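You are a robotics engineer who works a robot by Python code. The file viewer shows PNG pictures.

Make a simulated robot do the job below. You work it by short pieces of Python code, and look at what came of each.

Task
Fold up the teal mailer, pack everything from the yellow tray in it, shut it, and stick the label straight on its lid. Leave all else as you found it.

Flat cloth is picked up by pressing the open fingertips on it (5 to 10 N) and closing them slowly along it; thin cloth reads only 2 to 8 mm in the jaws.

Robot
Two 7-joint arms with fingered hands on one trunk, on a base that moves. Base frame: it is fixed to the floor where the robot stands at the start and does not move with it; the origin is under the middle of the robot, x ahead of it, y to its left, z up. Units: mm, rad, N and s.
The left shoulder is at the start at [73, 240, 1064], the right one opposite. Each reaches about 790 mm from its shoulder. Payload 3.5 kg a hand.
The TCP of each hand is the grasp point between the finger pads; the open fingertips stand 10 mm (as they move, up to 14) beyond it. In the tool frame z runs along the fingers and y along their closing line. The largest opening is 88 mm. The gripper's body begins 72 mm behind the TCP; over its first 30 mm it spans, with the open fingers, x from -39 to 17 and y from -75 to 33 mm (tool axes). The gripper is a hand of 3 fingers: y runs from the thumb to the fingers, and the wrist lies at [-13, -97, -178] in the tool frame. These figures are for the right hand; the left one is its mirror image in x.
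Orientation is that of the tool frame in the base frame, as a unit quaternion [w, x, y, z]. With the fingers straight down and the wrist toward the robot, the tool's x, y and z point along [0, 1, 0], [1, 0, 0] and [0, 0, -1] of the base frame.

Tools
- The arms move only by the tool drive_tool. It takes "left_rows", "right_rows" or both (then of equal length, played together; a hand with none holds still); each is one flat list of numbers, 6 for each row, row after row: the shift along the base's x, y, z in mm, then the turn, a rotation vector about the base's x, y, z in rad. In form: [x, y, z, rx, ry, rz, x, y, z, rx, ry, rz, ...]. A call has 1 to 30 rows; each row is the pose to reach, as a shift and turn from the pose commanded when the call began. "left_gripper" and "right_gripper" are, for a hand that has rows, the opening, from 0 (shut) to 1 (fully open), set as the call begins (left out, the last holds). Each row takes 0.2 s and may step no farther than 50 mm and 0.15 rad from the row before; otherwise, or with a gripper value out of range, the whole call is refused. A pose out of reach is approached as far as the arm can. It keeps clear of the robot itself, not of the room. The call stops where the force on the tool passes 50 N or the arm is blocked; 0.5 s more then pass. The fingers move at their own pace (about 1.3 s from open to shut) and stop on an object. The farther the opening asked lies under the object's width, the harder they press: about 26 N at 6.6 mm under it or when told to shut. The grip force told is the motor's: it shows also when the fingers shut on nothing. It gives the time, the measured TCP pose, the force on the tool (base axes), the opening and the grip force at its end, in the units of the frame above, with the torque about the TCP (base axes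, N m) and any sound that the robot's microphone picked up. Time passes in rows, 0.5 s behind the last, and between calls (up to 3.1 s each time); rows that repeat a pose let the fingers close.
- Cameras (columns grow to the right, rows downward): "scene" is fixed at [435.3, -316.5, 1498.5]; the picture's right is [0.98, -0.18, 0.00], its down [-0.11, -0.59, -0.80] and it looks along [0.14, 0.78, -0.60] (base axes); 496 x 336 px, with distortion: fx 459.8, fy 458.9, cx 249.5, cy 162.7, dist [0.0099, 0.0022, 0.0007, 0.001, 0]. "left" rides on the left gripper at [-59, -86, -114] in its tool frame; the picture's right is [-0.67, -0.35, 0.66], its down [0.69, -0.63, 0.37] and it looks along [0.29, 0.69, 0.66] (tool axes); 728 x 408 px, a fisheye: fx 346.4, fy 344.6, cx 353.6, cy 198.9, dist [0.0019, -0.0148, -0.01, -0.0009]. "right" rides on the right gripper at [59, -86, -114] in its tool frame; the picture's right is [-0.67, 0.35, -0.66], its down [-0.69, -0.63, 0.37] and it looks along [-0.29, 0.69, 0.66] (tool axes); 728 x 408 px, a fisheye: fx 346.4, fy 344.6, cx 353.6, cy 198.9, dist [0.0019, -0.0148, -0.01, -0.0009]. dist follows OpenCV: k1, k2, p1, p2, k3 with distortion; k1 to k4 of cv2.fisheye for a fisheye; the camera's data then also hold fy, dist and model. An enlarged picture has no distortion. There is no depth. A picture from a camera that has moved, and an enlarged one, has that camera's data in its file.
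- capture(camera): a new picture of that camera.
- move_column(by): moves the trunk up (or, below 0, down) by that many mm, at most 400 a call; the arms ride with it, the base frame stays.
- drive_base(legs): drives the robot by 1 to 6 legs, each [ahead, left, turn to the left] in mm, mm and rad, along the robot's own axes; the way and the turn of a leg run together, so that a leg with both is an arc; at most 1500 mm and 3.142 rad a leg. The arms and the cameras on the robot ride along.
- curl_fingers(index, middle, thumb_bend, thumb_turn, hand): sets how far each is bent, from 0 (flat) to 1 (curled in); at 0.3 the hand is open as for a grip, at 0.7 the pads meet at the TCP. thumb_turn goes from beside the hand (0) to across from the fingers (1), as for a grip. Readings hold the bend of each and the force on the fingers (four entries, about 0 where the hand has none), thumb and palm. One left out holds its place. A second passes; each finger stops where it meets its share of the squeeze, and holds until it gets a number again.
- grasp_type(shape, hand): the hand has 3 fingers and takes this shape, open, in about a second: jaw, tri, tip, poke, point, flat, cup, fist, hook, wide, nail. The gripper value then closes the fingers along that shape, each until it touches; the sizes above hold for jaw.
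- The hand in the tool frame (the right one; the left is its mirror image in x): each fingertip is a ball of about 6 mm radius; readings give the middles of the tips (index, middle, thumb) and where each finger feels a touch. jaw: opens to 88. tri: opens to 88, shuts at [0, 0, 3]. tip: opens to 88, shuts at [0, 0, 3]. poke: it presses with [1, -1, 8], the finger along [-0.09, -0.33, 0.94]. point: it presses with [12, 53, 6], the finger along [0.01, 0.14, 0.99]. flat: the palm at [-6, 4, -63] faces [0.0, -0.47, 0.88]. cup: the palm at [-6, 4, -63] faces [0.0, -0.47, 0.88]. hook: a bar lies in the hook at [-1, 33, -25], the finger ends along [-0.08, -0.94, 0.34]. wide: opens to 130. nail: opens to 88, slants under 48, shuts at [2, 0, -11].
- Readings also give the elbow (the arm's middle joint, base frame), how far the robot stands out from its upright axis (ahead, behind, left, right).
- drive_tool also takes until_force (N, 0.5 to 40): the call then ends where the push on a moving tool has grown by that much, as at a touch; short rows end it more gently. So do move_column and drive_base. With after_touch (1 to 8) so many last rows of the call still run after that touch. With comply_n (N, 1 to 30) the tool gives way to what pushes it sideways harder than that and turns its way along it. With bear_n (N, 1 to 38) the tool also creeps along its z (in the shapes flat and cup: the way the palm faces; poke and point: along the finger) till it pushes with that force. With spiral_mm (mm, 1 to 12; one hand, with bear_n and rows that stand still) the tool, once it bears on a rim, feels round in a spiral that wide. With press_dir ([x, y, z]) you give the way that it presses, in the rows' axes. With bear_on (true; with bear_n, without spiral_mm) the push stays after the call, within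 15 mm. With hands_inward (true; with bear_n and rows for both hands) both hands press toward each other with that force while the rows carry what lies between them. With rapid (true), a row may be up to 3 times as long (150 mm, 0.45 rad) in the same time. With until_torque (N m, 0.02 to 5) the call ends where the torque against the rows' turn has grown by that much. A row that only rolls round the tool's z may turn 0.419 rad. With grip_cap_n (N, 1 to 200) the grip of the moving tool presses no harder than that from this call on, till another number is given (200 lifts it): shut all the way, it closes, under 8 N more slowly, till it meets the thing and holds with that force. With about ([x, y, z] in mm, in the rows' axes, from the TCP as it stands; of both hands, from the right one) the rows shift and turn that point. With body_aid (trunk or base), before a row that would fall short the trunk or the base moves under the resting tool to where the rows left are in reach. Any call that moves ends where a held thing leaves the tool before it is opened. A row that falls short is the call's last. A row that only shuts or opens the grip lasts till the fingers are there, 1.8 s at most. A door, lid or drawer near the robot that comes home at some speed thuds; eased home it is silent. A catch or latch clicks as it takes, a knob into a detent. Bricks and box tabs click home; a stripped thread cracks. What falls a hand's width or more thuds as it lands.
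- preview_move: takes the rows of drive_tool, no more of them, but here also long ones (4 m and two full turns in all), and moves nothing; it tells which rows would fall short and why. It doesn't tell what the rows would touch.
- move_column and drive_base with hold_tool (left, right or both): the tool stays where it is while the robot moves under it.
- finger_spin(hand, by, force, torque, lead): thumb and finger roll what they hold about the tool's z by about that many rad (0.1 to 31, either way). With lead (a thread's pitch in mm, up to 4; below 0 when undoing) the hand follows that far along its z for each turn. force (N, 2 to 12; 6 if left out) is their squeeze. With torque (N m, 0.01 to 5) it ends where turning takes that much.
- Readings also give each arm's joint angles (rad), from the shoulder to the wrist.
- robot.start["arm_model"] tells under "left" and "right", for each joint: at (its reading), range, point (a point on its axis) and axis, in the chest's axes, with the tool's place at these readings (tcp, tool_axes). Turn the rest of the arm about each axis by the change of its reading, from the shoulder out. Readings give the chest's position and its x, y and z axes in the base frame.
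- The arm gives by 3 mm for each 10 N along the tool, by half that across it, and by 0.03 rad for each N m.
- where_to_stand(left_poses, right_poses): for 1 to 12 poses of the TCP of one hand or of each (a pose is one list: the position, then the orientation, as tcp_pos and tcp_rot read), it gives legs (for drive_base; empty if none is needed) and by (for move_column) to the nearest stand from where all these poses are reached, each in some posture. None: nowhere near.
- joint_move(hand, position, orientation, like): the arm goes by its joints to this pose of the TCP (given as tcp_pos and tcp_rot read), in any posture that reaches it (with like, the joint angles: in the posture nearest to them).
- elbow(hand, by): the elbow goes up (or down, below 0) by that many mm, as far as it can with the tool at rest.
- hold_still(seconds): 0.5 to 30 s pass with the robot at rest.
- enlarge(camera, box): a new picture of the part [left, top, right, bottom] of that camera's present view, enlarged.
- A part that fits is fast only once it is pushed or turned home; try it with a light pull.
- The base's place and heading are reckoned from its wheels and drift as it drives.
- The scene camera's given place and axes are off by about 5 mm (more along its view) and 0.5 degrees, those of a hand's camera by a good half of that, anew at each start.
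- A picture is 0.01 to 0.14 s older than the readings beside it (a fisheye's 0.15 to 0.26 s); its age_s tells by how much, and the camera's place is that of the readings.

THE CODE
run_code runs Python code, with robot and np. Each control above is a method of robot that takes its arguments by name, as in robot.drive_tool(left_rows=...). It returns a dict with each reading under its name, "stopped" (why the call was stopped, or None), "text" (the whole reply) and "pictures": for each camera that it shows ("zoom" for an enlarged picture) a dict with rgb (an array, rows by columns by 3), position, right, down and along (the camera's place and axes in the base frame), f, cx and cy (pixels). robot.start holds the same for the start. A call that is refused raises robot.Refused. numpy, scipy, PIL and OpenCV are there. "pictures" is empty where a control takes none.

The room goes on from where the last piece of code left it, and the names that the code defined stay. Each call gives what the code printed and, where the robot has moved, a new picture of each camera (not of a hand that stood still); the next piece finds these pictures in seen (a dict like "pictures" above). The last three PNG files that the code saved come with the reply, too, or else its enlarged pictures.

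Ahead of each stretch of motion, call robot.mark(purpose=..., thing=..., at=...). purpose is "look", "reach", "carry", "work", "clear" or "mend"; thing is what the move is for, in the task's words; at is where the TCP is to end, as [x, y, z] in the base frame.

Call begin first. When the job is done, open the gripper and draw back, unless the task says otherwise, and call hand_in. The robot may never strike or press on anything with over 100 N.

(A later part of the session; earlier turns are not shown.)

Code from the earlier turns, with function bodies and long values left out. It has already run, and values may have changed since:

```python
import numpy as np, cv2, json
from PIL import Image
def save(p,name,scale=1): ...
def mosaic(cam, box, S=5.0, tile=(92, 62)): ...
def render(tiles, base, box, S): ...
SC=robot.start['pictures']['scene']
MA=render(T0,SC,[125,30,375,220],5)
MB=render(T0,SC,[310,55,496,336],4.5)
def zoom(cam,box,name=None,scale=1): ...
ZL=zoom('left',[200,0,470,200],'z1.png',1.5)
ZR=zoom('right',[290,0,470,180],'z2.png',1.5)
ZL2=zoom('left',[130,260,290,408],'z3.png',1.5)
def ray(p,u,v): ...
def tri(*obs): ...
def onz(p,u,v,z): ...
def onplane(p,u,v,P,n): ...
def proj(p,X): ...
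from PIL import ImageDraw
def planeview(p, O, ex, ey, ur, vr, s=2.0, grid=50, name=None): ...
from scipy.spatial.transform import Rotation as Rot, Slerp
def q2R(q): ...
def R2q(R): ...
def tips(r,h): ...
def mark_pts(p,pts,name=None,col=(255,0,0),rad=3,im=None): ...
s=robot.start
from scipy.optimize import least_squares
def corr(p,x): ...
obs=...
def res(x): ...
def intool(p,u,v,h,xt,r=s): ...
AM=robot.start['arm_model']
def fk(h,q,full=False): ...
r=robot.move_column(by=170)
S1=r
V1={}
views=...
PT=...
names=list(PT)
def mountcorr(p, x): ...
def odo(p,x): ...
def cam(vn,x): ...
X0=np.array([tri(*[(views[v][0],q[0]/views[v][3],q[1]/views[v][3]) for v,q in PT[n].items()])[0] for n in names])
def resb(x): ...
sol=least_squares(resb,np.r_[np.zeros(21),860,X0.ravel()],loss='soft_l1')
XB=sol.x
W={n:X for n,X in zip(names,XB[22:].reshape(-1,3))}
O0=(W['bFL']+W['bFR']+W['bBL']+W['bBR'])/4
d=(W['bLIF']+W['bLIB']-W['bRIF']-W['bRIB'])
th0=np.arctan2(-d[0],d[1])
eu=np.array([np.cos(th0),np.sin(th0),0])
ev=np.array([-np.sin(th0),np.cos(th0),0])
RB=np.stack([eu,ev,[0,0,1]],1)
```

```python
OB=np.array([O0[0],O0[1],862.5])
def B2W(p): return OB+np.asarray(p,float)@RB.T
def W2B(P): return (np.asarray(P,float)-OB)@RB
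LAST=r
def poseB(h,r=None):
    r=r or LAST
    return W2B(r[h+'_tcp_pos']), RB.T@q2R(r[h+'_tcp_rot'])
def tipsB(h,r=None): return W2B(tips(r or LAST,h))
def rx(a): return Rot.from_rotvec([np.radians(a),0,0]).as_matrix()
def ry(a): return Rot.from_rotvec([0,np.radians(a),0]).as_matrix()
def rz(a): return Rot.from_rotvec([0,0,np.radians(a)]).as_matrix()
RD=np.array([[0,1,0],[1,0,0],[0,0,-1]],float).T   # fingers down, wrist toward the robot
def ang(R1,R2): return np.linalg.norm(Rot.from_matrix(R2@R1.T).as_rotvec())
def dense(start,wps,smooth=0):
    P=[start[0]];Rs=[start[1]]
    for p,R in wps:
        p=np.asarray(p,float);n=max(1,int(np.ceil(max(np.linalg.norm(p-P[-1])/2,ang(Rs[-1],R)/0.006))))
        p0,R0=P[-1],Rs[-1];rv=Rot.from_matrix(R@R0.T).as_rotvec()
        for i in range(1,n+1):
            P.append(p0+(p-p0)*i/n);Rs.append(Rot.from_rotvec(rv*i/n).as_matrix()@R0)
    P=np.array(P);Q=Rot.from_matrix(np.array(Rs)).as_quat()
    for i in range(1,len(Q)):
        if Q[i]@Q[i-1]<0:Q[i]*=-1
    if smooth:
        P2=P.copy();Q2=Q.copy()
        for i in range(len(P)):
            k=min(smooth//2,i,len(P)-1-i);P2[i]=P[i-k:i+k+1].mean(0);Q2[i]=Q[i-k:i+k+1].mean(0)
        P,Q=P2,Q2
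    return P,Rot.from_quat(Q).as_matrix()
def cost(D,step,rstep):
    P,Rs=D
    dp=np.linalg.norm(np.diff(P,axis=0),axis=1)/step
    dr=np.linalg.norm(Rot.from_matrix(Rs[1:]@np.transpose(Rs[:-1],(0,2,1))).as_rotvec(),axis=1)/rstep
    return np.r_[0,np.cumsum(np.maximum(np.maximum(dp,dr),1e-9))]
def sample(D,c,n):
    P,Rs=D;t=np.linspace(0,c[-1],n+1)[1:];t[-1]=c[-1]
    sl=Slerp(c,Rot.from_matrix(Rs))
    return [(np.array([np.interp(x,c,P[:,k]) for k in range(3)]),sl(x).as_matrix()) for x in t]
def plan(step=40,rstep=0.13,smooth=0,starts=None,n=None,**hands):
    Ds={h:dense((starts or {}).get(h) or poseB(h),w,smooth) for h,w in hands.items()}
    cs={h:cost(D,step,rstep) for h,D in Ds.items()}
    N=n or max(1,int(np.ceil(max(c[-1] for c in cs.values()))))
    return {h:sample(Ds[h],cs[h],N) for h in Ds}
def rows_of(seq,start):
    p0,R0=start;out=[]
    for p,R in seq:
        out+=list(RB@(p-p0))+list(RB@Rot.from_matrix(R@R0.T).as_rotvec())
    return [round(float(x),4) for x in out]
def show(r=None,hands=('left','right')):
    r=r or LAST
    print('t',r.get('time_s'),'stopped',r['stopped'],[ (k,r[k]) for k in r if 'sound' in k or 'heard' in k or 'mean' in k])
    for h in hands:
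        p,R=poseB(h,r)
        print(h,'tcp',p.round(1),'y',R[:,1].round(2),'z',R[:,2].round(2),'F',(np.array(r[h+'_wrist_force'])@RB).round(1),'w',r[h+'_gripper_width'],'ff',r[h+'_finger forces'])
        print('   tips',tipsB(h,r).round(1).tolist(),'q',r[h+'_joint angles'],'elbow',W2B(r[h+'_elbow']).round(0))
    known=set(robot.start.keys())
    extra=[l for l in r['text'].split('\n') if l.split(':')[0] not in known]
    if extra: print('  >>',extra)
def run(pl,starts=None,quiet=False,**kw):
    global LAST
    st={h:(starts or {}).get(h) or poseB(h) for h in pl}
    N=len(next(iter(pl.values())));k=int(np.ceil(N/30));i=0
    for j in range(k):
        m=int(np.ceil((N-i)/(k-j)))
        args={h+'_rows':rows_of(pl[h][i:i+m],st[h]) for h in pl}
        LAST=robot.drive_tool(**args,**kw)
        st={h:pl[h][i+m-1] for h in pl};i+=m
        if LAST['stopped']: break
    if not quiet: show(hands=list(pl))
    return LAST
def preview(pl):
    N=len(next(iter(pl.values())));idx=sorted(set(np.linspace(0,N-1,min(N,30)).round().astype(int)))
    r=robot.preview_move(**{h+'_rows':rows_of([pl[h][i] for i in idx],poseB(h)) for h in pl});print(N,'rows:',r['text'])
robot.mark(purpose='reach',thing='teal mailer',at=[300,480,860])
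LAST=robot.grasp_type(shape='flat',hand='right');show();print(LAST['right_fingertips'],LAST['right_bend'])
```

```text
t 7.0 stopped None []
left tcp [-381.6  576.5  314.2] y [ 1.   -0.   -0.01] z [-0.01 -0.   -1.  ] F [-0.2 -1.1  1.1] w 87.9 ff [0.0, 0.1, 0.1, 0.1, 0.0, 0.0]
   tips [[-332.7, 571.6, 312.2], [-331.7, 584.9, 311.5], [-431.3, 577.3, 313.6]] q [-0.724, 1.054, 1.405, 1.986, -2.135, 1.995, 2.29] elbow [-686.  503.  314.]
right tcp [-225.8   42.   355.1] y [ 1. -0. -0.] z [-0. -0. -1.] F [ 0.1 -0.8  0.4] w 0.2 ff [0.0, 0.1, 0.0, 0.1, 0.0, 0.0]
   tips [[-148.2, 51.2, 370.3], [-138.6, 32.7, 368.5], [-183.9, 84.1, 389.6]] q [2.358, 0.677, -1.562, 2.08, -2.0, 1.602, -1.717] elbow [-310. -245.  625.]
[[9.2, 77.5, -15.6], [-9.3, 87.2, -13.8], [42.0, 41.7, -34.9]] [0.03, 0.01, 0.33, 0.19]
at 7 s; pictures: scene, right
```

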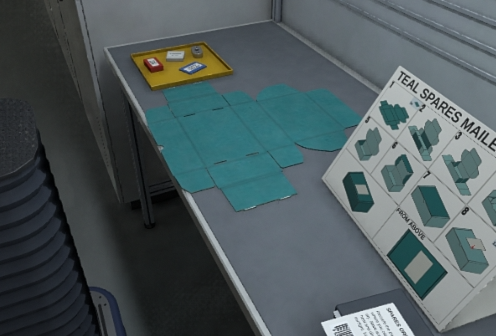

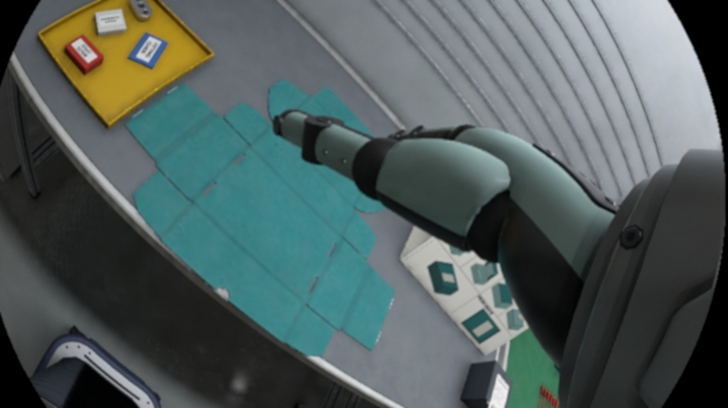

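```python
def fix(p,c):
    if c=='scene': return odo(corr(p,XB[0:6]),XB[18:21])
    return mountcorr(p,XB[6:12] if c=='left' else XB[12:18])
def Hh(p,a,deg):
    R=Rot.from_rotvec(np.array(a,float)*np.radians(deg)).as_matrix();T=np.eye(4);T[:3,:3]=R;T[:3,3]=np.array(p)-R@np.array(p);return T
UF=76.5;VS=120.3;VE=118;UL=154.3;UT=301.5
def boxmodel(pose=(0,0,0),**a):
    g=lambda k:a.get(k,0.0)
    T=np.eye(4);T[:3,:3]=rz(pose[2]);T[:2,3]=pose[:2]
    if 'tilt' in a: T=T@Hh((a['edge'],0,-3),(0,-1,0),a['tilt'])
    hz=-1.5;out={}
    def add(n,T,pts): out[n]=(np.c_[np.array(pts,float),np.zeros(len(pts)),np.ones(len(pts))]@T.T)[:,:3]
    add('base',T,[(-UF,-VS),(UF,-VS),(UF,VS),(-UF,VS)])
    TF=T@Hh((-UF,0,hz),(0,1,0),g('F'));add('F',TF,[(-UF,-VE),(-UF,VE),(-155,VE),(-155,-VE)])
    TB=T@Hh((UF,0,hz),(0,-1,0),g('B'));add('B',TB,[(UF,-VE),(UF,VE),(UL,VE),(UL,-VE)])
    TL=TB@Hh((UL,0,hz),(0,-1,0),g('L'));add('L',TL,[(UL,-110.5),(UL,110.5),(UT,110.5),(UT,-110.5)])
    TT=TL@Hh((UT,0,hz),(0,-1,0),g('T'));add('T',TT,[(UT,-105),(UT,105),(355,105),(367,98),(373,85),(373,-85),(367,-98),(355,-105)])
    for sd,sg in(('l',1),('r',-1)):
        m=lambda pts:[(u,sg*v) for u,v in pts]
        add('EF'+sd,TF@Hh((0,sg*VE,hz),(sg,0,0),g('EF'+sd)),m([(-79.5,VE),(-79.5,184),(-84,189.5),(-136,189.5),(-149,164),(-152.5,VE)]))
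        add('EB'+sd,TB@Hh((0,sg*VE,hz),(sg,0,0),g('EB'+sd)),m([(79.5,VE),(79.5,184),(84,189.5),(136,189.5),(149,164),(152.5,VE)]))
        add('D'+sd,TL@Hh((0,sg*110,hz),(sg,0,0),g('D'+sd)),m([(156,110),(158,122),(165,137),(178,152),(196,166),(218,178),(271.5,178),(295,110)]))
        TS=T@Hh((0,sg*VS,hz),(sg,0,0),g('S'+sd));add('S'+sd,TS,m([(-77.5,VS),(77.5,VS),(77.5,199),(-77.5,199)]))
        b=g('I'+sd);b1=a.get('I1'+sd,b/2)
        TR=TS@Hh((0,sg*199,hz),(sg,0,0),b1);add('R'+sd,TR,m([(-73.5,199),(73.5,199),(73.5,205.5),(-73.5,205.5)]))
        add('I'+sd,TR@Hh((0,sg*205.5,hz),(sg,0,0),b-b1),m([(-73.5,205.5),(73.5,205.5),(70,280.5),(-70,280.5)]))
    return out
def overlay(p,model,name=None,scale=1,pts=(),col=(255,60,60),only=None):
    im=Image.fromarray(np.asarray(p['rgb']).astype(np.uint8))
    if scale!=1: im=im.resize((int(im.width*scale),int(im.height*scale)),Image.LANCZOS)
    d=ImageDraw.Draw(im)
    for n,P in (model or {}).items():
        if only and n not in only: continue
        P=np.vstack([P,P[:1]]);P=np.vstack([np.linspace(P[i],P[i+1],8) for i in range(len(P)-1)])
        X=B2W(P)
        if np.min((X-p['position'])@p['along'])<5: continue
        d.line([tuple(x) for x in (proj(p,X)+0.5)*scale-0.5],fill=col,width=1)
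    for X in pts:
        q=(proj(p,B2W(X))+0.5)*scale-0.5;d.ellipse([q[0]-3,q[1]-3,q[0]+3,q[1]+3],outline=(255,255,0))
    if name: im.save(name)
    return im
OB[2]=XB[21]
overlay(fix(MA,'scene'),boxmodel(),'z1.png')
# table edge
for v,q in [('Rb1',(0,662)),('Rb1',(400,955))]:
    print(W2B(onz(fix(views[v][0],'right'),q[0]/1.5,q[1]/1.5,OB[2]-4)))
print(W2B(onz(fix(V1['Rb2'],'right'),700/1.5,905/1.5,OB[2]-4)),W2B(onz(fix(V1['Rb2'],'right'),990/1.5,1092/1.5,OB[2]-4)))
print('tray',[W2B(tri((fix(V1['Lt'],'left'),a[0]/1.5,a[1]/1.5),(fix(V1['Rb1'],'right'),b[0]/1.5,b[1]/1.5))[0]).round(1) for a,b in [((918,414),(58,366)),((437,261),(692,55))]])
print('robot',W2B([*LAST['robot x, y, heading'][:2],0]),'chest',W2B(LAST['chest position']))
sc=fix(SC,'scene')
for q in [(35,103),(60,200),(88,280)]: print('trunk',W2B(onplane(sc,*q,B2W([0,-60,0]),ev)).round(0))
```

```text
[-158.2397  241.3604   -4.0415]
[-154.9894  125.077    -4.0415]
[-149.075  -187.861    -4.0415] [-139.1036 -319.7819   -4.0415]
tray [array([-97. , 291.3,  13.5]), array([158.7, 297.8,  13.5])]
robot [-569.3783    0.4165 -865.2415] chest [-580.0122    4.1312  378.9585]
trunk [-383.  -60.  205.]
trunk [-394.  -60.  -33.]
trunk [-389.  -60. -304.]
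at 7 s; pictures: z1.png
```

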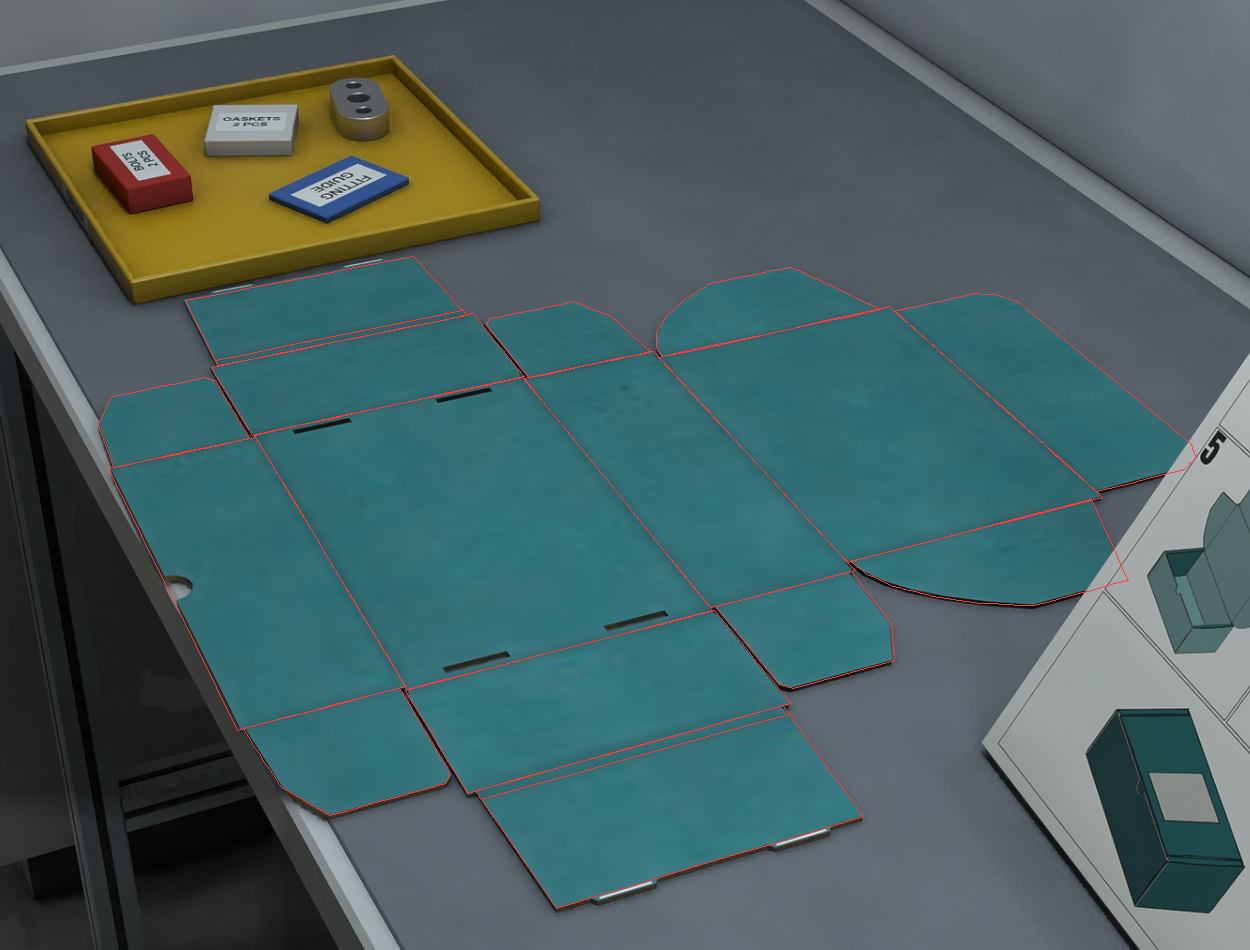

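```python
TIPF={'right':np.array([-9.3,87.2,-13.8]),'left':np.array([9.3,87.2,-13.8])}
def Rflat(yaw,pitch,roll=0): return rz(yaw)@ry(pitch)@rx(roll)@ry(-41.5)@RD
def flat(h,tip,yaw,pitch,roll=0):
    R=Rflat(yaw,pitch,roll); return (np.asarray(tip,float)-R@TIPF[h],R)
def chestB(r=None):
    r=r or LAST; return W2B(r['chest position']), RB.T@np.array(r['chest axes']).T
def iksim(h,seq,q0=None,every=1,pr=True):
    q=np.array(q0 if q0 is not None else LAST[h+'_joint angles'],float);cp,C=chestB();rg=np.array(AM[h]['range']);mid=rg.mean(1);half=(rg[:,1]-rg[:,0])/2
    for i,(p,R) in enumerate(seq):
        pt=C.T@(p-cp);Rt=C.T@R
        for it in range(30):
            P,Rc,pts,axs=fk(h,q,True)
            e=np.r_[(pt-P)/200,Rot.from_matrix(Rt@Rc.T).as_rotvec()]
            J=np.vstack([np.cross(axs,P-pts).T/200,axs.T])
            Ji=J.T@np.linalg.inv(J@J.T+1e-3*np.eye(6))
            g=-((q-mid)/half)**5*0.02*(it<10)
            q=np.clip(q+Ji@e+(np.eye(7)-Ji@J)@g,rg[:,0],rg[:,1])
        if pr and (i%every==0 or i==len(seq)-1): print(i,'q',q.round(2),'err',(np.linalg.norm(e[:3])*200).round(1),np.linalg.norm(e[3:]).round(2),'elbow',(cp+C@pts[3]).round(0),'wrist',(cp+C@pts[5]).round(0))
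    return q
pl=plan(step=45,smooth=60,left=[((-150,300,200),RD),((-7,40,70),RD),((-7,35,25),RD)],
        right=[flat('right',(-170,-120,200),30,25),flat('right',(-205,-110,60),55,8),flat('right',(-200,-100,-18),60,0)])
preview(pl)
iksim('left',pl['left'],every=5);iksim('right',pl['right'],every=5)
```

```text
17 rows: left hand would fall short: row 8, 9, 10, 11, 12, 13, 14, 15, 16, 17 (row 8: joint 5, 7 at its end (1 is at the shoulder); short by 44.0 mm and 0.0 rad; another posture of the arm reaches the last pose; with body_aid the robot looks for a place from which the rows are in reach)
right hand would fall short: row 4, 5, 6, 7, 8, 9, 10, 11, 12, 13, 14, 15, 16, 17 (row 4: joint 4 at its end (1 is at the shoulder); short by 15.0 mm and 0.035 rad; another posture of the arm reaches the last pose; with body_aid the robot looks for a place from which the rows are in reach)
left fingertips at the last pose, as now bent (base frame): [[567.0, 678.0, 890.0], [565.0, 692.0, 889.0], [469.0, 660.0, 890.0]]
right fingertips at the last pose, as now bent (base frame): [[341.0, 492.0, 844.0], [361.0, 496.0, 850.0], [298.0, 464.0, 836.0]]
0 q [-0.65  1.07  1.3   2.08 -2.18  1.95  2.43] err 0.0 0.0 elbow [-672.  508.  300.] wrist [-451.  558.  477.]
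5 q [-0.01  1.1   0.47  2.37 -2.67  1.99  3.  ] err 0.0 0.0 elbow [-525.  517.  252.] wrist [-318.  398.  412.]
10 q [ 0.56  0.81 -0.36  2.18 -2.86  1.99  3.  ] err 59.9 0.45 elbow [-375.  437.  211.] wrist [-211.  241.  342.]
15 q [ 0.77  0.34 -0.66  1.62 -2.86  1.62  3.  ] err 98.2 0.68 elbow [-312.  294.  178.] wrist [-130.   85.  253.]
16 q [ 0.72  0.25 -0.64  1.51 -2.86  1.49  3.  ] err 105.5 0.69 elbow [-325.  272.  161.] wrist [-127.   72.  216.]
0 q [ 2.32  0.73 -1.6   2.2  -2.1   1.54 -1.65] err 0.0 0.0 elbow [-305. -265.  613.] wrist [-329.    0.  506.]
5 q [ 2.16  1.04 -2.11  2.51 -2.86  1.3  -1.35] err 69.4 0.23 elbow [-309. -370.  566.] wrist [-303. -148.  384.]
10 q [ 2.11 -0.4  -2.57  2.51 -2.86  2.16  0.71] err 45.9 1.43 elbow [-322.   -5.  424.] wrist [-448. -137.  202.]
15 q [ 1.6  -0.4  -2.57  2.1  -2.86  2.24  0.21] err 98.0 1.67 elbow [-305.  -40.  308.] wrist [-492.  -76.   93.]
16 q [ 1.51 -0.4  -2.57  1.98 -2.86  2.22  0.13] err 113.7 1.72 elbow [-308.  -46.  289.] wrist [-495.  -57.   71.]
at 7 s; pictures: scene
```

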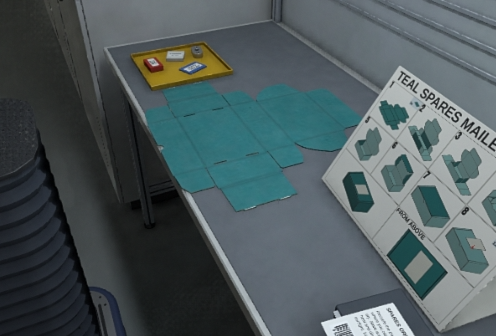

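```python
def rodr(a,t):
    K=np.array([[0,-a[2],a[1]],[a[2],0,-a[0]],[-a[1],a[0],0]]);return np.eye(3)+np.sin(t)*K+(1-np.cos(t))*K@K
_M={h:dict(ax=[np.array(a)/np.linalg.norm(a) for a in AM[h]['axis']],pt=[np.array(p) for p in AM[h]['point']],at=np.array(AM[h]['at']),tcp=np.array(AM[h]['tcp']),Rt=Rot.from_matrix(np.array(AM[h]['tool_axes']).T).as_matrix(),rg=np.array(AM[h]['range'])) for h in AM}
def fk(h,q,full=False):
    m=_M[h];R=np.eye(3);t=np.zeros(3);pts=[];axs=[]
    for i in range(7):
        a=m['ax'][i];p=m['pt'][i];pts.append(R@p+t);axs.append(R@a)
        Ri=rodr(a,q[i]-m['at'][i]);t=t+R@(p-Ri@p);R=R@Ri
    P=R@m['tcp']+t;Rt=R@m['Rt']
    return (P,Rt,np.array(pts),np.array(axs)) if full else (P,Rt)
def wrap(a): return (a+np.pi)%(2*np.pi)-np.pi
def iksol(h,pose,sw,chest=None):
    # sw: elbow swivel in degrees, 0 = down, 90 = outward; returns both wrist branches
    cp,C=chest or chestB();p,R=pose;pt=C.T@(p-cp);Rt=C.T@R;m=_M[h];sg=1 if h=='left' else -1
    wt=m['Rt'].T@(m['pt'][5]-m['tcp']);Wp=pt+Rt@wt
    sh=np.array([37,sg*238,10.]);ax=(Wp-sh)/np.linalg.norm(Wp-sh)
    dn=np.array([0,0,-1.]);dn=dn-ax*(dn@ax);dn/=np.linalg.norm(dn);ou=np.cross(ax,dn);ou*=np.sign(ou[1]*sg+1e-9) if abs(ax[0])>0.05 else 1
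    want=np.cos(np.radians(sw))*dn+np.sin(np.radians(sw))*ou;nrm=np.cross(ax,want)
    def r4(x):
        pts=fk(h,np.r_[x,0,0,0],True)[2];e=pts[3]-sh
        return np.r_[pts[5]-Wp,e@nrm,min(0,e@want)]
    o=least_squares(r4,[0.6,0.7,-0.2,1.4],bounds=([-3,-2,-3.1,0.03],[3.1,3,3.1,2.8]));x=o.x;out=[]
    pts=fk(h,np.r_[x,0,0,0],True)[2]
    for s6 in(1,-1):
        best=None
        for s5 in(-2,0,2):
            rw=lambda y:Rot.from_matrix(Rt@fk(h,np.r_[x,y])[1].T).as_rotvec()
            o2=least_squares(rw,[s5,s6*1.2,-s5],bounds=([-9,min(0,s6*3.14),-9],[9,max(0,s6*3.14),9]))
            if best is None or o2.cost<best.cost:best=o2
            if best.cost<1e-6:break
        out.append(np.r_[x,wrap(best.x)])
    return out,np.sqrt(2*o.cost),cp+C@pts[3]
KR={'front0':flat('right',(-172,-55,-18),60,0),'front1':flat('right',(-95,-55,57),60,15),'lid0':flat('right',(35,-95,5),92,20),'lid1':flat('right',(-100,-95,95),105,15),
 'bear':flat('right',(-50,-170,35),95,25),'fear':flat('right',(-220,-170,35),70,20),'side0':flat('right',(-190,-180,-15),50,0),'roll':(np.array([-135,-110,60.]),rz(90)@RD),'down':(np.array([-135,0,10.]),RD),
 'labelUp':(np.array([-65,-645,72.]),ry(-80)@RD),'labelDn':(np.array([-65,-645,72.]),rx(180)@ry(-90)@RD)}
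for k,po in KR.items():
    for sw in(25,60):
        o,e,el=iksol('right',po,sw);print(k,sw,o[0][:4].round(2),'+',o[0][4:].round(2),'-',o[1][4:].round(2),'err',round(e,1),'el',el.round(0))
print()
KL={'hold':(np.array([-7,35,10.]),RD),'hold2':(np.array([-142,35,10.]),RD),'hold2y':(np.array([-142,35,10.]),rz(-45)@RD),'roll':(np.array([-135,110,60.]),rz(-90)@RD),'side0':flat('left',(-190,180,-15),-50,0),'bear':flat('left',(-50,170,35),-95,25),'tray':(np.array([-55,430,15.]),RD),'tray2':(np.array([100,473,15.]),RD)}
for k,po in KL.items():
    for sw in(25,60):
        o,e,el=iksol('left',po,sw);print(k,sw,o[0][:4].round(2),'+',o[0][4:].round(2),'-',o[1][4:].round(2),'err',round(e,1),'el',el.round(0))
```

```text
front0 25 [-0.09  0.27 -0.23  1.5 ] + [-1.63  0.98  1.13] - [ 2.04 -0.98 -1.49] err 0.0 el [-558. -312.   85.]
front0 60 [ 0.09  0.63 -0.73  1.51] + [-0.76  0.55  0.87] - [ 2.67 -0.55 -1.99] err 0.0 el [-506. -400.  125.]
front1 25 [ 0.12  0.33 -0.18  1.76] + [-2.27  1.17  1.86] - [ 1.51 -1.17 -0.64] err 0.0 el [-489. -330.   94.]
front1 60 [ 0.3   0.76 -0.64  1.78] + [-1.86  0.61  2.21] - [ 1.59 -0.61 -0.62] err 0.0 el [-443. -427.  162.]
lid0 25 [ 1.06  0.39 -0.96  0.2 ] + [-1.35  1.69  0.63] - [ 2.81 -1.69 -1.48] err 60.0 el [-259. -279.  248.]
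lid0 60 [ 1.06  0.39 -0.96  0.2 ] + [-1.36  1.69  0.63] - [ 2.81 -1.69 -1.48] err 60.0 el [-259. -279.  248.]
lid1 25 [ 0.71  0.38 -0.06  0.95] + [-2.44  2.25  0.68] - [ 2.31 -2.25 -0.84] err 0.0 el [-322. -321.  178.]
lid1 60 [ 0.79  0.64 -0.63  0.96] + [-1.68  1.83  0.86] - [ 2.62 -1.83 -1.13] err 0.0 el [-312. -371.  218.]
bear 25 [ 0.81  0.46 -0.01  0.6 ] + [-2.52  2.07  0.6 ] - [ 2.02 -2.07 -1.15] err 0.0 el [-300. -335.  210.]
bear 60 [ 0.86  0.62 -0.59  0.61] + [-1.82  1.81  0.72] - [ 2.45 -1.81 -1.28] err 0.0 el [-298. -362.  232.]
fear 25 [-0.15  0.3   0.23  1.9 ] + [-2.38  1.83  1.26] - [ 1.91 -1.83 -0.73] err 0.0 el [-577. -334.   93.]
fear 60 [-0.17  0.79 -0.15  1.9 ] + [-1.78  1.17  1.54] - [ 2.   -1.17 -0.96] err 0.0 el [-573. -449.  164.]
side0 25 [-0.24  0.19  0.17  1.54] + [-1.77  1.28  1.02] - [ 2.08 -1.28 -1.41] err 0.0 el [-605. -299.   88.]
side0 60 [-0.21  0.61 -0.3   1.55] + [-1.02  0.8   0.92] - [ 2.54 -0.8  -1.81] err 0.0 el [-593. -403.  129.]
roll 25 [ 0.52  0.31 -0.22  1.68] + [-2.82  2.1   1.46] - [ 1.75 -2.1  -0.24] err 0.0 el [-371. -308.  134.]
roll 60 [ 0.7   0.71 -0.69  1.69] + [-2.16  1.49  1.9 ] - [ 1.85 -1.49 -0.37] err 0.0 el [-337. -396.  211.]
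down 25 [ 0.46  0.09 -0.74  1.74] + [ 2.4   1.87 -2.87] - [ 0.44 -1.87  1.46] err 0.0 el [-399. -233.  109.]
down 60 [ 0.81  0.36 -1.13  1.76] + [ 2.76  1.85 -2.38] - [ 0.79 -1.85  1.94] err 0.0 el [-310. -289.  180.]
labelUp 25 [ 0.51  0.89 -1.13  0.21] + [0.75 1.7  0.12] - [-1.35 -1.7  -1.99] err 35.6 el [-401. -443.  201.]
labelUp 60 [ 0.51  0.89 -1.13  0.21] + [0.75 1.7  0.12] - [-1.35 -1.7  -1.99] err 35.6 el [-401. -443.  201.]
labelDn 25 [0.24 0.71 0.58 1.07] + [-2.34  1.13 -1.17] - [ 1.42 -1.13  2.59] err 0.0 el [-459. -443.  170.]
labelDn 60 [0.14 1.   0.1  1.06] + [-1.77  0.76 -0.96] - [ 1.77 -0.76  2.58] err 0.0 el [-488. -491.  220.]

hold 25 [ 0.71  0.05 -0.49  1.28] + [ 2.67  1.52 -2.9 ] - [ 0.42 -1.52  1.13] err 0.0 el [-334.  216.  152.]
hold 60 [ 0.93  0.31 -0.96  1.29] + [ 3.05  1.45 -2.49] - [ 0.75 -1.45  1.49] err 0.0 el [-284.  271.  207.]
hold2 25 [ 0.4   0.16 -0.71  1.84] + [ 2.42  1.87 -2.91] - [ 0.47 -1.87  1.43] err 0.0 el [-412.  261.  103.]
hold2 60 [ 0.75  0.45 -1.11  1.85] + [ 2.76  1.85 -2.4 ] - [ 0.78 -1.85  1.91] err 0.0 el [-323.  322.  176.]
hold2y 25 [ 0.38  0.23 -0.53  1.82] + [3.11 1.56 2.62] - [ 0.89 -1.56  0.4 ] err 0.0 el [-415.  287.  105.]
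hold2y 60 [ 0.68  0.58 -0.96  1.84] + [-2.89  1.25 -3.08] - [ 0.95 -1.25  0.75] err 0.0 el [-341.  364.  179.]
roll 25 [ 0.52  0.31 -0.23  1.68] + [-2.82  2.09  1.48] - [ 1.74 -2.09 -0.24] err 0.0 el [-369.  311.  135.]
roll 60 [ 0.71  0.71 -0.7   1.69] + [-2.16  1.49  1.92] - [ 1.85 -1.49 -0.36] err 0.0 el [-335.  398.  211.]
side0 25 [-0.24  0.2   0.14  1.55] + [-1.75  1.25  1.03] - [ 2.08 -1.25 -1.42] err 0.0 el [-606.  305.   89.]
side0 60 [-0.21  0.62 -0.33  1.55] + [-0.99  0.77  0.91] - [ 2.55 -0.77 -1.83] err 0.0 el [-591.  409.  130.]
bear 25 [ 0.81  0.46 -0.04  0.62] + [-2.48  2.05  0.62] - [ 2.03 -2.05 -1.14] err 0.0 el [-301.  339.  209.]
bear 60 [ 0.86  0.62 -0.6   0.62] + [-1.8   1.79  0.74] - [ 2.46 -1.79 -1.28] err 0.0 el [-298.  367.  231.]
tray 25 [0.32 0.52 0.22 1.49] + [-3.01  1.44  2.58] - [ 0.96 -1.44  0.27] err 0.0 el [-429.  390.  137.]
tray 60 [ 0.33  0.92 -0.25  1.49] + [-2.62  1.11  3.06] - [ 1.12 -1.11  0.52] err 0.0 el [-438.  471.  206.]
tray2 25 [ 1.08  0.68 -0.76  0.23] + [-1.85  0.8   2.43] - [ 1.71 -0.8  -0.29] err 24.0 el [-267.  365.  290.]
tray2 60 [ 1.08  0.68 -0.76  0.23] + [-1.85  0.8   2.43] - [ 1.72 -0.8  -0.29] err 24.0 el [-267.  365.  290.]
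at 7 s; pictures: none, as the robot has not moved
```

```python
robot.mark(purpose='reach',thing='teal mailer',at=[304,630,1130])
LAST=robot.move_column(by=-90);show();print(chestB())
def jpath(h,q1,n=8):
    cp,C=chestB();q0=np.array(LAST[h+'_joint angles'])
    for t in np.linspace(0,1,n+1):
        P,R,pts,_=fk(h,q0+(q1-q0)*t,True);print(round(t,2),'tcp',(cp+C@P).round(0),'z',(C@R[:,2]).round(2),'wrist',(cp+C@pts[5]).round(0),'elbow',(cp+C@pts[3]).round(0))
pR=flat('right',(-215,-150,110),60,10);o,e,el=iksol('right',pR,45);qR=o[1];print(qR);jpath('right',qR)
pL=(np.array([-15,50,130.]),RD);o,e,el=iksol('left',pL,55);qL=o[1];print(qL);jpath('left',qL)
for k,po in KR.items():
    o,e,el=iksol('right',po,50);print(k,o[1].round(2),'err',round(e,1),'el',el.round(0))
```

```text
t 8.7 stopped None []
left tcp [-384.3  575.9  222.1] y [ 1. -0. -0.] z [-0. -0. -1.] F [ 0.4  0.5 -0.8] w 87.9 ff [0.1, 0.0, 0.0, 0.1, 0.1, 0.0]
   tips [[-335.4, 570.9, 220.1], [-334.4, 584.3, 219.4], [-434.0, 576.7, 221.4]] q [-0.845, 0.997, 1.524, 1.997, -1.97, 1.888, 2.29] elbow [-696.  489.  239.]
right tcp [-226.3   40.2  264.4] y [ 1. -0. -0.] z [-0. -0. -1.] F [ 0.5 -0.   0.5] w 0.2 ff [0.1, 0.1, 0.0, 0.0, 0.0, 0.0]
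   tips [[-145.3, 49.6, 285.6], [-140.2, 31.0, 277.9], [-179.3, 73.8, 303.1]] q [2.513, 0.696, -1.562, 2.133, -1.943, 1.609, -1.669] elbow [-299. -243.  539.]
(array([-554.9974,    5.2744,  285.6585]), array([[ 0.9906, -0.0002,  0.1368],
       [-0.0001,  1.    ,  0.0018],
       [-0.1368, -0.0017,  0.9906]]))
[-0.2579  0.6677  0.2333  2.4231  1.9321 -1.2345 -0.4393]
0.0 tcp [-229.   39.  265.] z [-0. -0. -1.] wrist [-326.   27.  443.] elbow [-299. -243.  539.]
0.12 tcp [-347.   84.  231.] z [-0.65  0.26 -0.71] wrist [-306.   12.  416.] elbow [-239. -264.  462.]
0.25 tcp [-415.  112.  306.] z [-0.88  0.48 -0.  ] wrist [-281.  -15.  393.] elbow [-207. -291.  370.]
0.38 tcp [-372.  105.  410.] z [-0.5   0.56  0.66] wrist [-254.  -54.  365.] elbow [-208. -323.  275.]
0.5 tcp [-247.   58.  445.] z [0.21 0.5  0.84] wrist [-231. -106.  327.] elbow [-242. -355.  185.]
0.62 tcp [-129.  -16.  377.] z [0.79 0.38 0.48] wrist [-222. -168.  279.] elbow [-306. -385.  111.]
0.75 tcp [-90. -94. 246.] z [ 0.94  0.32 -0.14] wrist [-235. -235.  227.] elbow [-393. -409.   62.]
0.88 tcp [-143. -158.  122.] z [ 0.69  0.35 -0.64] wrist [-273. -302.  182.] elbow [-494. -424.   44.]
1.0 tcp [-257. -204.   53.] z [ 0.26  0.45 -0.85] wrist [-333. -362.  154.] elbow [-597. -428.   60.]
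[ 1.1854  0.4366 -0.6433  1.7299  1.3373 -2.2641  1.7926]
0.0 tcp [-386.  574.  225.] z [-0. -0. -1.] wrist [-482.  587.  403.] elbow [-698.  489.  240.]
0.12 tcp [-285.  545.  221.] z [ 0.47 -0.17 -0.87] wrist [-448.  606.  326.] elbow [-664.  490.  177.]
0.25 tcp [-197.  522.  260.] z [ 0.81 -0.35 -0.47] wrist [-385.  598.  257.] elbow [-612.  484.  123.]
0.38 tcp [-121.  523.  290.] z [ 0.93 -0.35 -0.07] wrist [-304.  560.  209.] elbow [-546.  470.   83.]
0.5 tcp [-33. 505. 272.] z [ 0.96 -0.26  0.04] wrist [-218.  491.  189.] elbow [-472.  448.   62.]
0.62 tcp [ 56. 415. 221.] z [ 0.93 -0.33 -0.15] wrist [-145.  396.  199.] elbow [-396.  418.   62.]
0.75 tcp [ 93. 261. 171.] z [ 0.7  -0.51 -0.5 ] wrist [-99. 285. 232.] elbow [-326.  380.   82.]
0.88 tcp [ 53. 118. 138.] z [ 0.28 -0.47 -0.84] wrist [-89. 170. 273.] elbow [-267.  336.  120.]
1.0 tcp [-15.  50. 130.] z [ 0. -0. -1.] wrist [-112.   63.  308.] elbow [-224.  290.  172.]
front0 [-0.03  0.67 -0.46  1.96  1.96 -0.55 -1.25] err 0.0 el [-535. -414.   36.]
front1 [ 0.29  0.75 -0.35  2.1   1.46 -0.95 -0.2 ] err 0.0 el [-437. -430.   61.]
lid0 [ 1.15  0.48 -0.47  0.38  2.4  -1.82 -1.21] err 0.0 el [-228. -300.  170.]
lid1 [ 0.78  0.74 -0.37  1.36  2.6  -1.91 -0.74] err 0.0 el [-309. -402.  123.]
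bear [ 0.77  0.79 -0.33  1.17  2.43 -1.92 -0.83] err 0.0 el [-314. -414.  131.]
fear [-0.19  0.76  0.16  2.21  2.05 -1.42 -0.59] err 0.0 el [-573. -447.   71.]
side0 [-0.34  0.58 -0.04  1.97  2.16 -0.83 -1.33] err 0.0 el [-625. -398.   48.]
roll [ 0.79  0.7  -0.42  1.92  2.01 -1.86 -0.  ] err 0.0 el [-306. -391.  116.]
down [ 0.85  0.3  -0.88  2.01  1.08 -2.38  2.07] err 0.0 el [-290. -270.   73.]
labelUp [ 0.22  0.9   0.21  0.8  -2.65 -1.15 -2.04] err 0.0 el [-457. -474.  102.]
labelDn [ 0.05  1.05  0.42  1.35  1.66 -1.03  2.92] err 0.0 el [-498. -503.  139.]
at 9 s; pictures: scene, right, left
```

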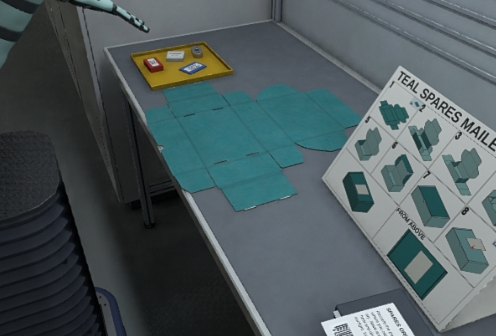

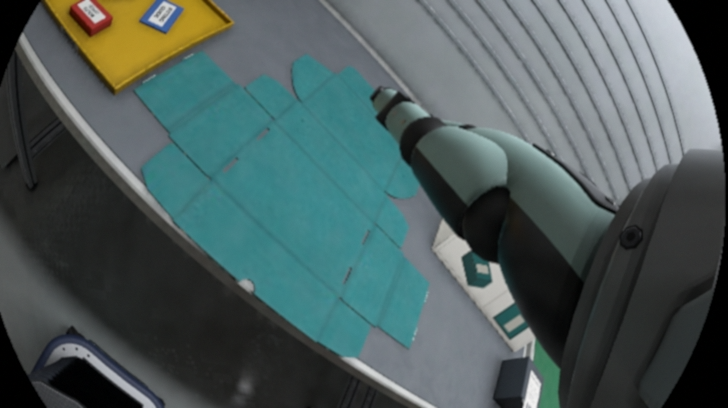

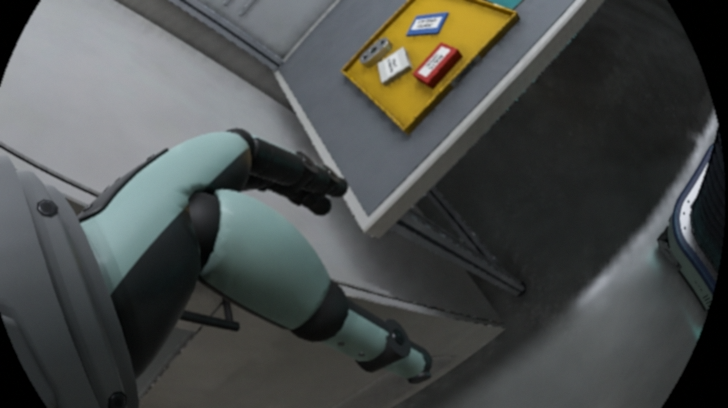

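```python
def jmove(h,pose,like):
    global LAST
    LAST=robot.joint_move(hand=h,position=[float(x) for x in B2W(pose[0])],orientation=R2q(RB@pose[1]),like=[float(x) for x in like]);show(hands=[h])
pR=flat('right',(-200,-130,95),60,8);qR=iksol('right',pR,45)[0][1];print(qR)
robot.mark(purpose='reach',thing='front wall of the teal mailer',at=B2W(pR[0]).round().tolist())
try:
    jmove('right',pR,qR)
    pL=(np.array([-12,45,100.]),RD);qL=iksol('left',pL,55)[0][1]
    robot.mark(purpose='reach',thing='base of the teal mailer',at=B2W(pL[0]).round().tolist())
    jmove('left',pL,qL)
except robot.Refused as e: print('REFUSED',e)
```

```text
[-0.2117  0.6689  0.0994  2.3703  1.8381 -1.1133 -0.5059]
t 13.2 stopped None []
right tcp [-240.1 -181.5   35.2] y [0.42 0.72 0.55] z [ 0.28  0.48 -0.83] F [0.1 0.8 0.4] w 0.2 ff [0.1, 0.1, 0.1, 0.0, 0.1, 0.1]
   tips [[-221.1, -127.4, 98.1], [-200.3, -130.4, 94.1], [-260.5, -149.6, 93.5]] q [-0.223, 0.71, 0.079, 2.37, 1.836, -1.058, -0.531] elbow [-580. -434.   66.]
t 17.3 stopped None []
left tcp [-11.1  43.9  98.2] y [ 1.  0. -0.] z [-0.  0. -1.] F [ 0.4 -0.2 -0.6] w 87.8 ff [0.0, 0.0, 0.0, 0.0, 0.0, 0.1]
   tips [[37.8, 39.1, 96.4], [38.8, 52.5, 95.7], [-60.8, 44.6, 97.3]] q [1.126, 0.412, -0.672, 1.716, 1.22, -2.175, 1.74] elbow [-231.  285.  158.]
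at 17 s; pictures: scene, right, left
```

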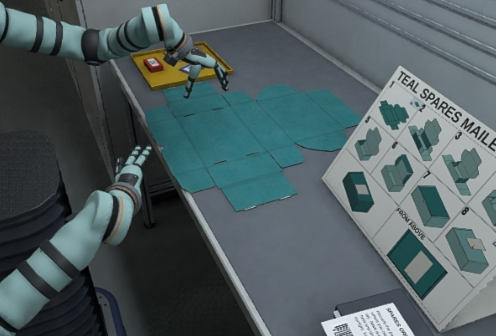

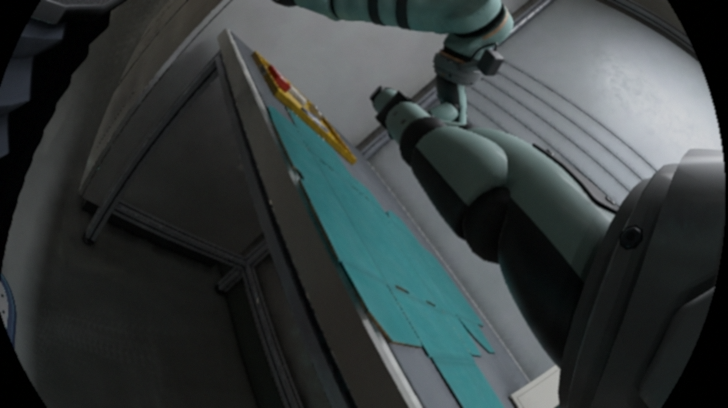

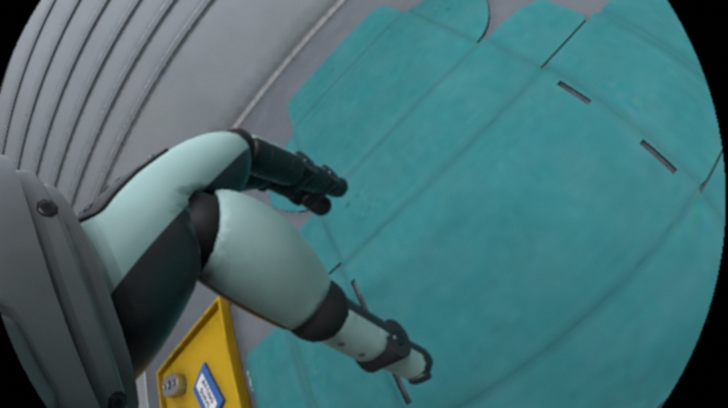

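```python
S2=LAST;V2={'L':seen['left'],'R':seen['right']}
V2['Rz']=zoom('right',[330,230,510,408]);V2['Lz']=zoom('left',[460,10,728,230])
overlay(fix(V2['Lz'],'left'),boxmodel(),'z1.png',1.5)
overlay(fix(V2['Rz'],'right'),boxmodel(),'z2.png',1.5)
V2['S']=zoom('scene',[100,40,260,190])
overlay(fix(V2['S'],'scene'),None,'z3.png',2.5,pts=list(tipsB('left'))+list(tipsB('right')))
```

```text
at 17 s; pictures: z1.png, z2.png, z3.png
```

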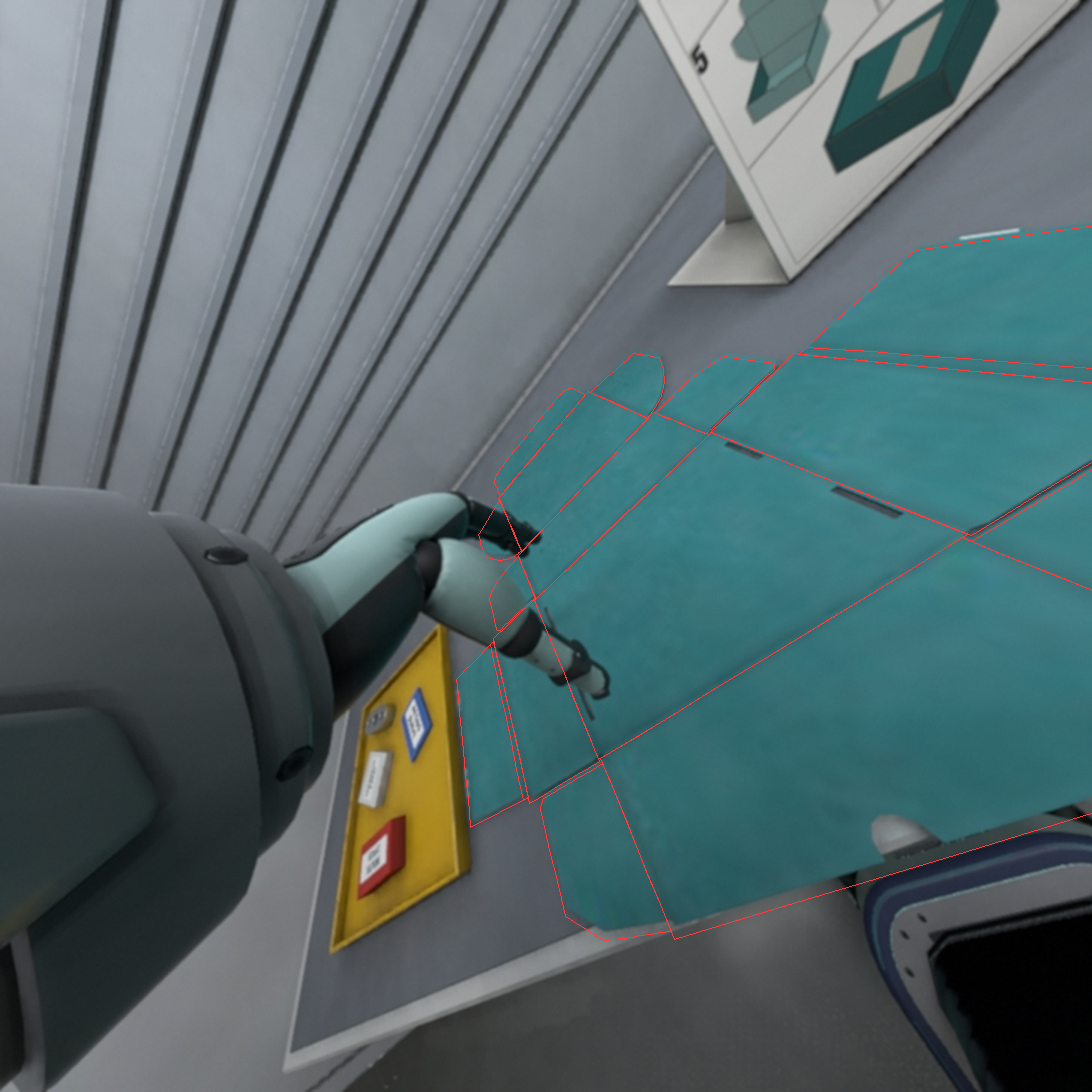

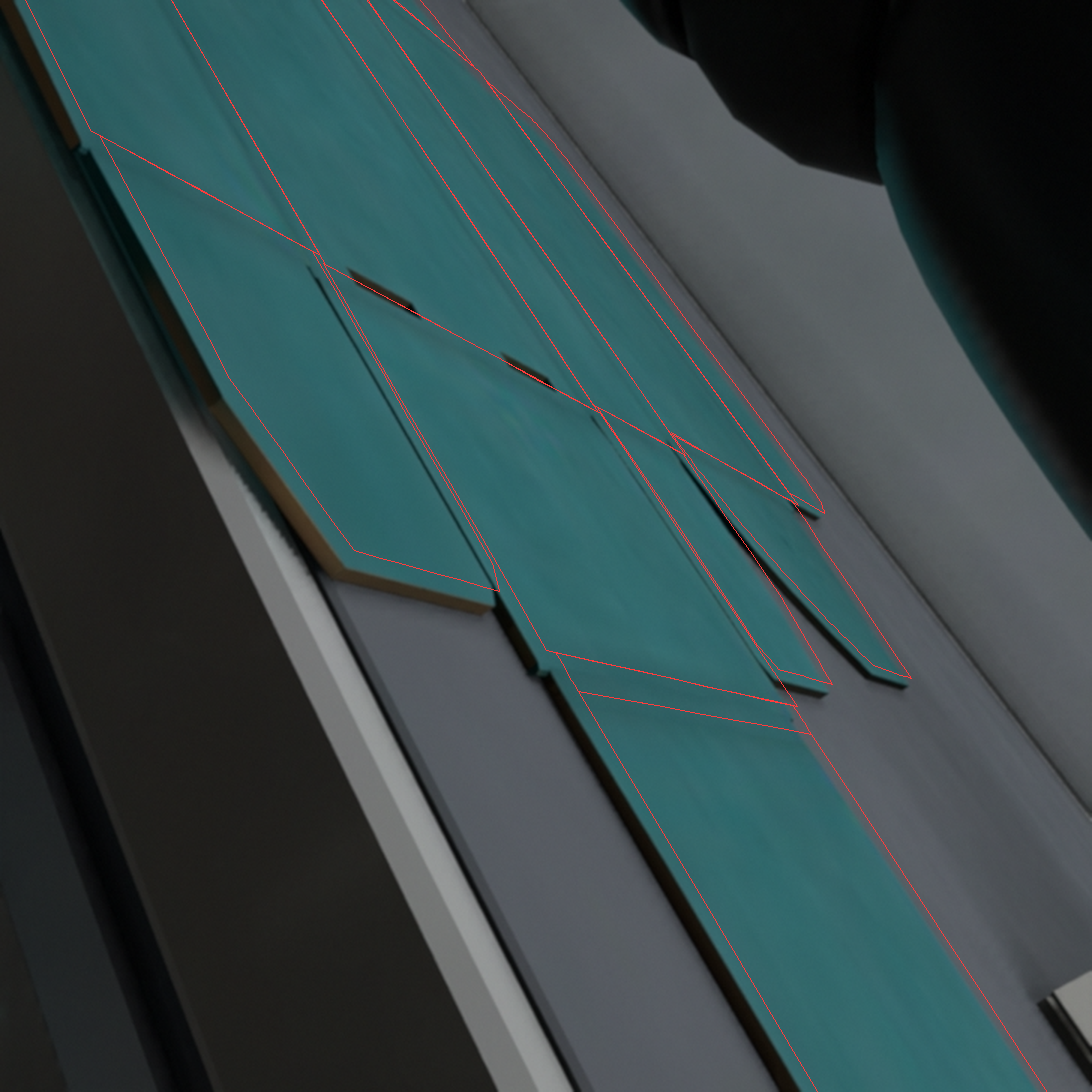

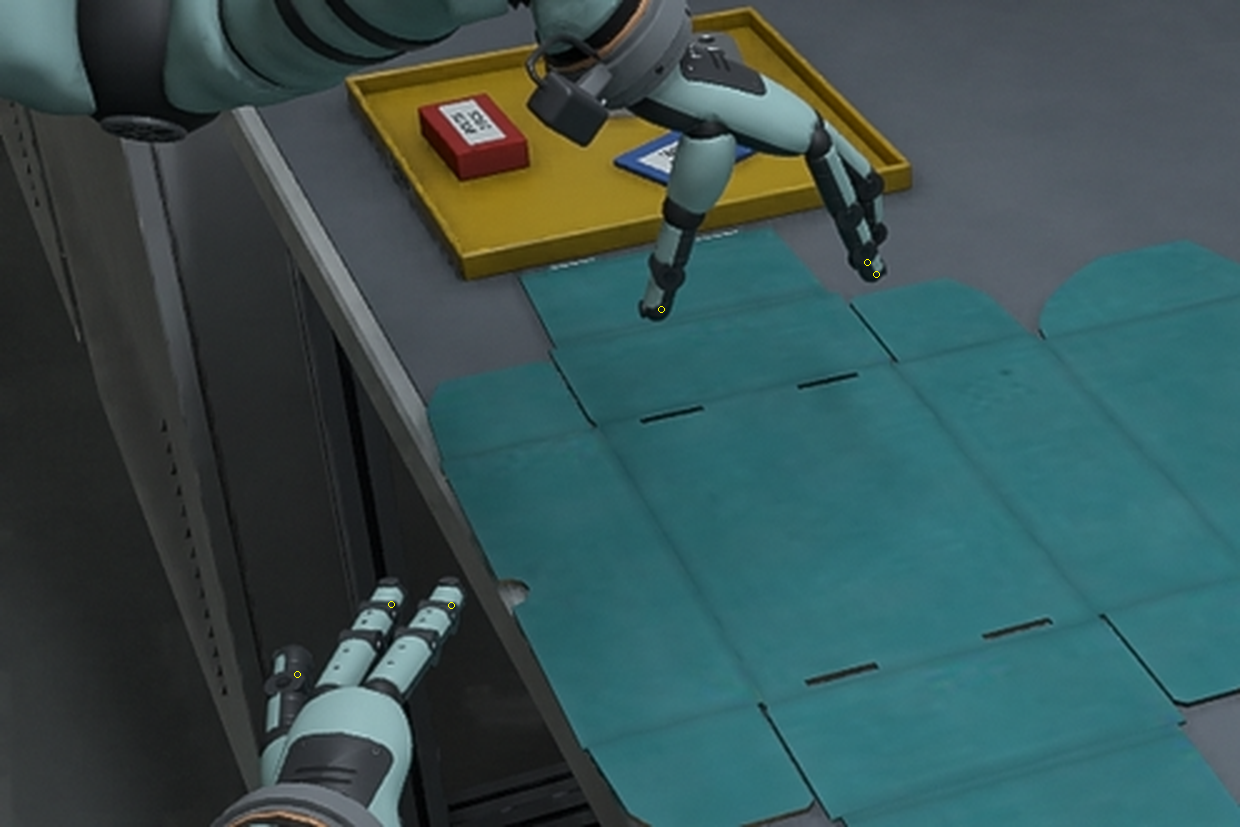

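```python
robot.mark(purpose='reach',thing='base of the teal mailer',at=B2W([-7,35,10]).round().tolist())
pl=plan(step=25,left=[((-7,35,24),RD)],right=[flat('right',(-200,-100,-22),60,0)])
preview(pl)
run(pl,left_gripper=0.62)
print(LAST['left_fingertips'])
```

```text
6 rows: every row is in reach
left fingertips at the last pose, as now bent (base frame): [[566.0, 680.0, 889.0], [564.0, 694.0, 888.0], [469.0, 663.0, 890.0]]
right fingertips at the last pose, as now bent (base frame): [[338.0, 497.0, 846.0], [359.0, 500.0, 843.0], [304.0, 468.0, 836.0]]
t 19.7 stopped None []
left tcp [-6.9 35.4 24.2] y [ 1.  0. -0.] z [-0.  0. -1.] F [-0.2  0.1 -0.3] w 54.6 ff [0.0, 0.1, 0.0, 0.0, 0.0, 0.0]
   tips [[25.9, 30.6, 19.9], [25.7, 44.9, 21.7], [-41.2, 35.5, 20.6]] q [1.031, 0.387, -0.773, 1.632, 0.995, -1.927, 1.641] elbow [-248.  286.  129.]
right tcp [-237.2 -141.2  -89.5] y [0.38 0.65 0.66] z [ 0.33  0.57 -0.75] F [-0.3 -0.2 -0.3] w 0.2 ff [0.1, 0.0, 0.0, 0.0, 0.0, 0.0]
   tips [[-222.4, -94.9, -19.6], [-201.3, -97.5, -22.6], [-261.3, -116.3, -29.3]] q [-0.255, 0.38, -0.087, 1.977, 1.955, -1.066, -1.155] elbow [-606. -345.   17.]
  >> ["left joints allow a turn about the tool's z of: [2.269, -1.222]", "right joints allow a turn about the tool's z of: [1.047, -5.76]"]
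[[-4.8, 32.8, 4.2], [9.5, 32.6, 2.4], [0.2, -34.3, 3.6]]
at 20 s; pictures: scene, right, left
```

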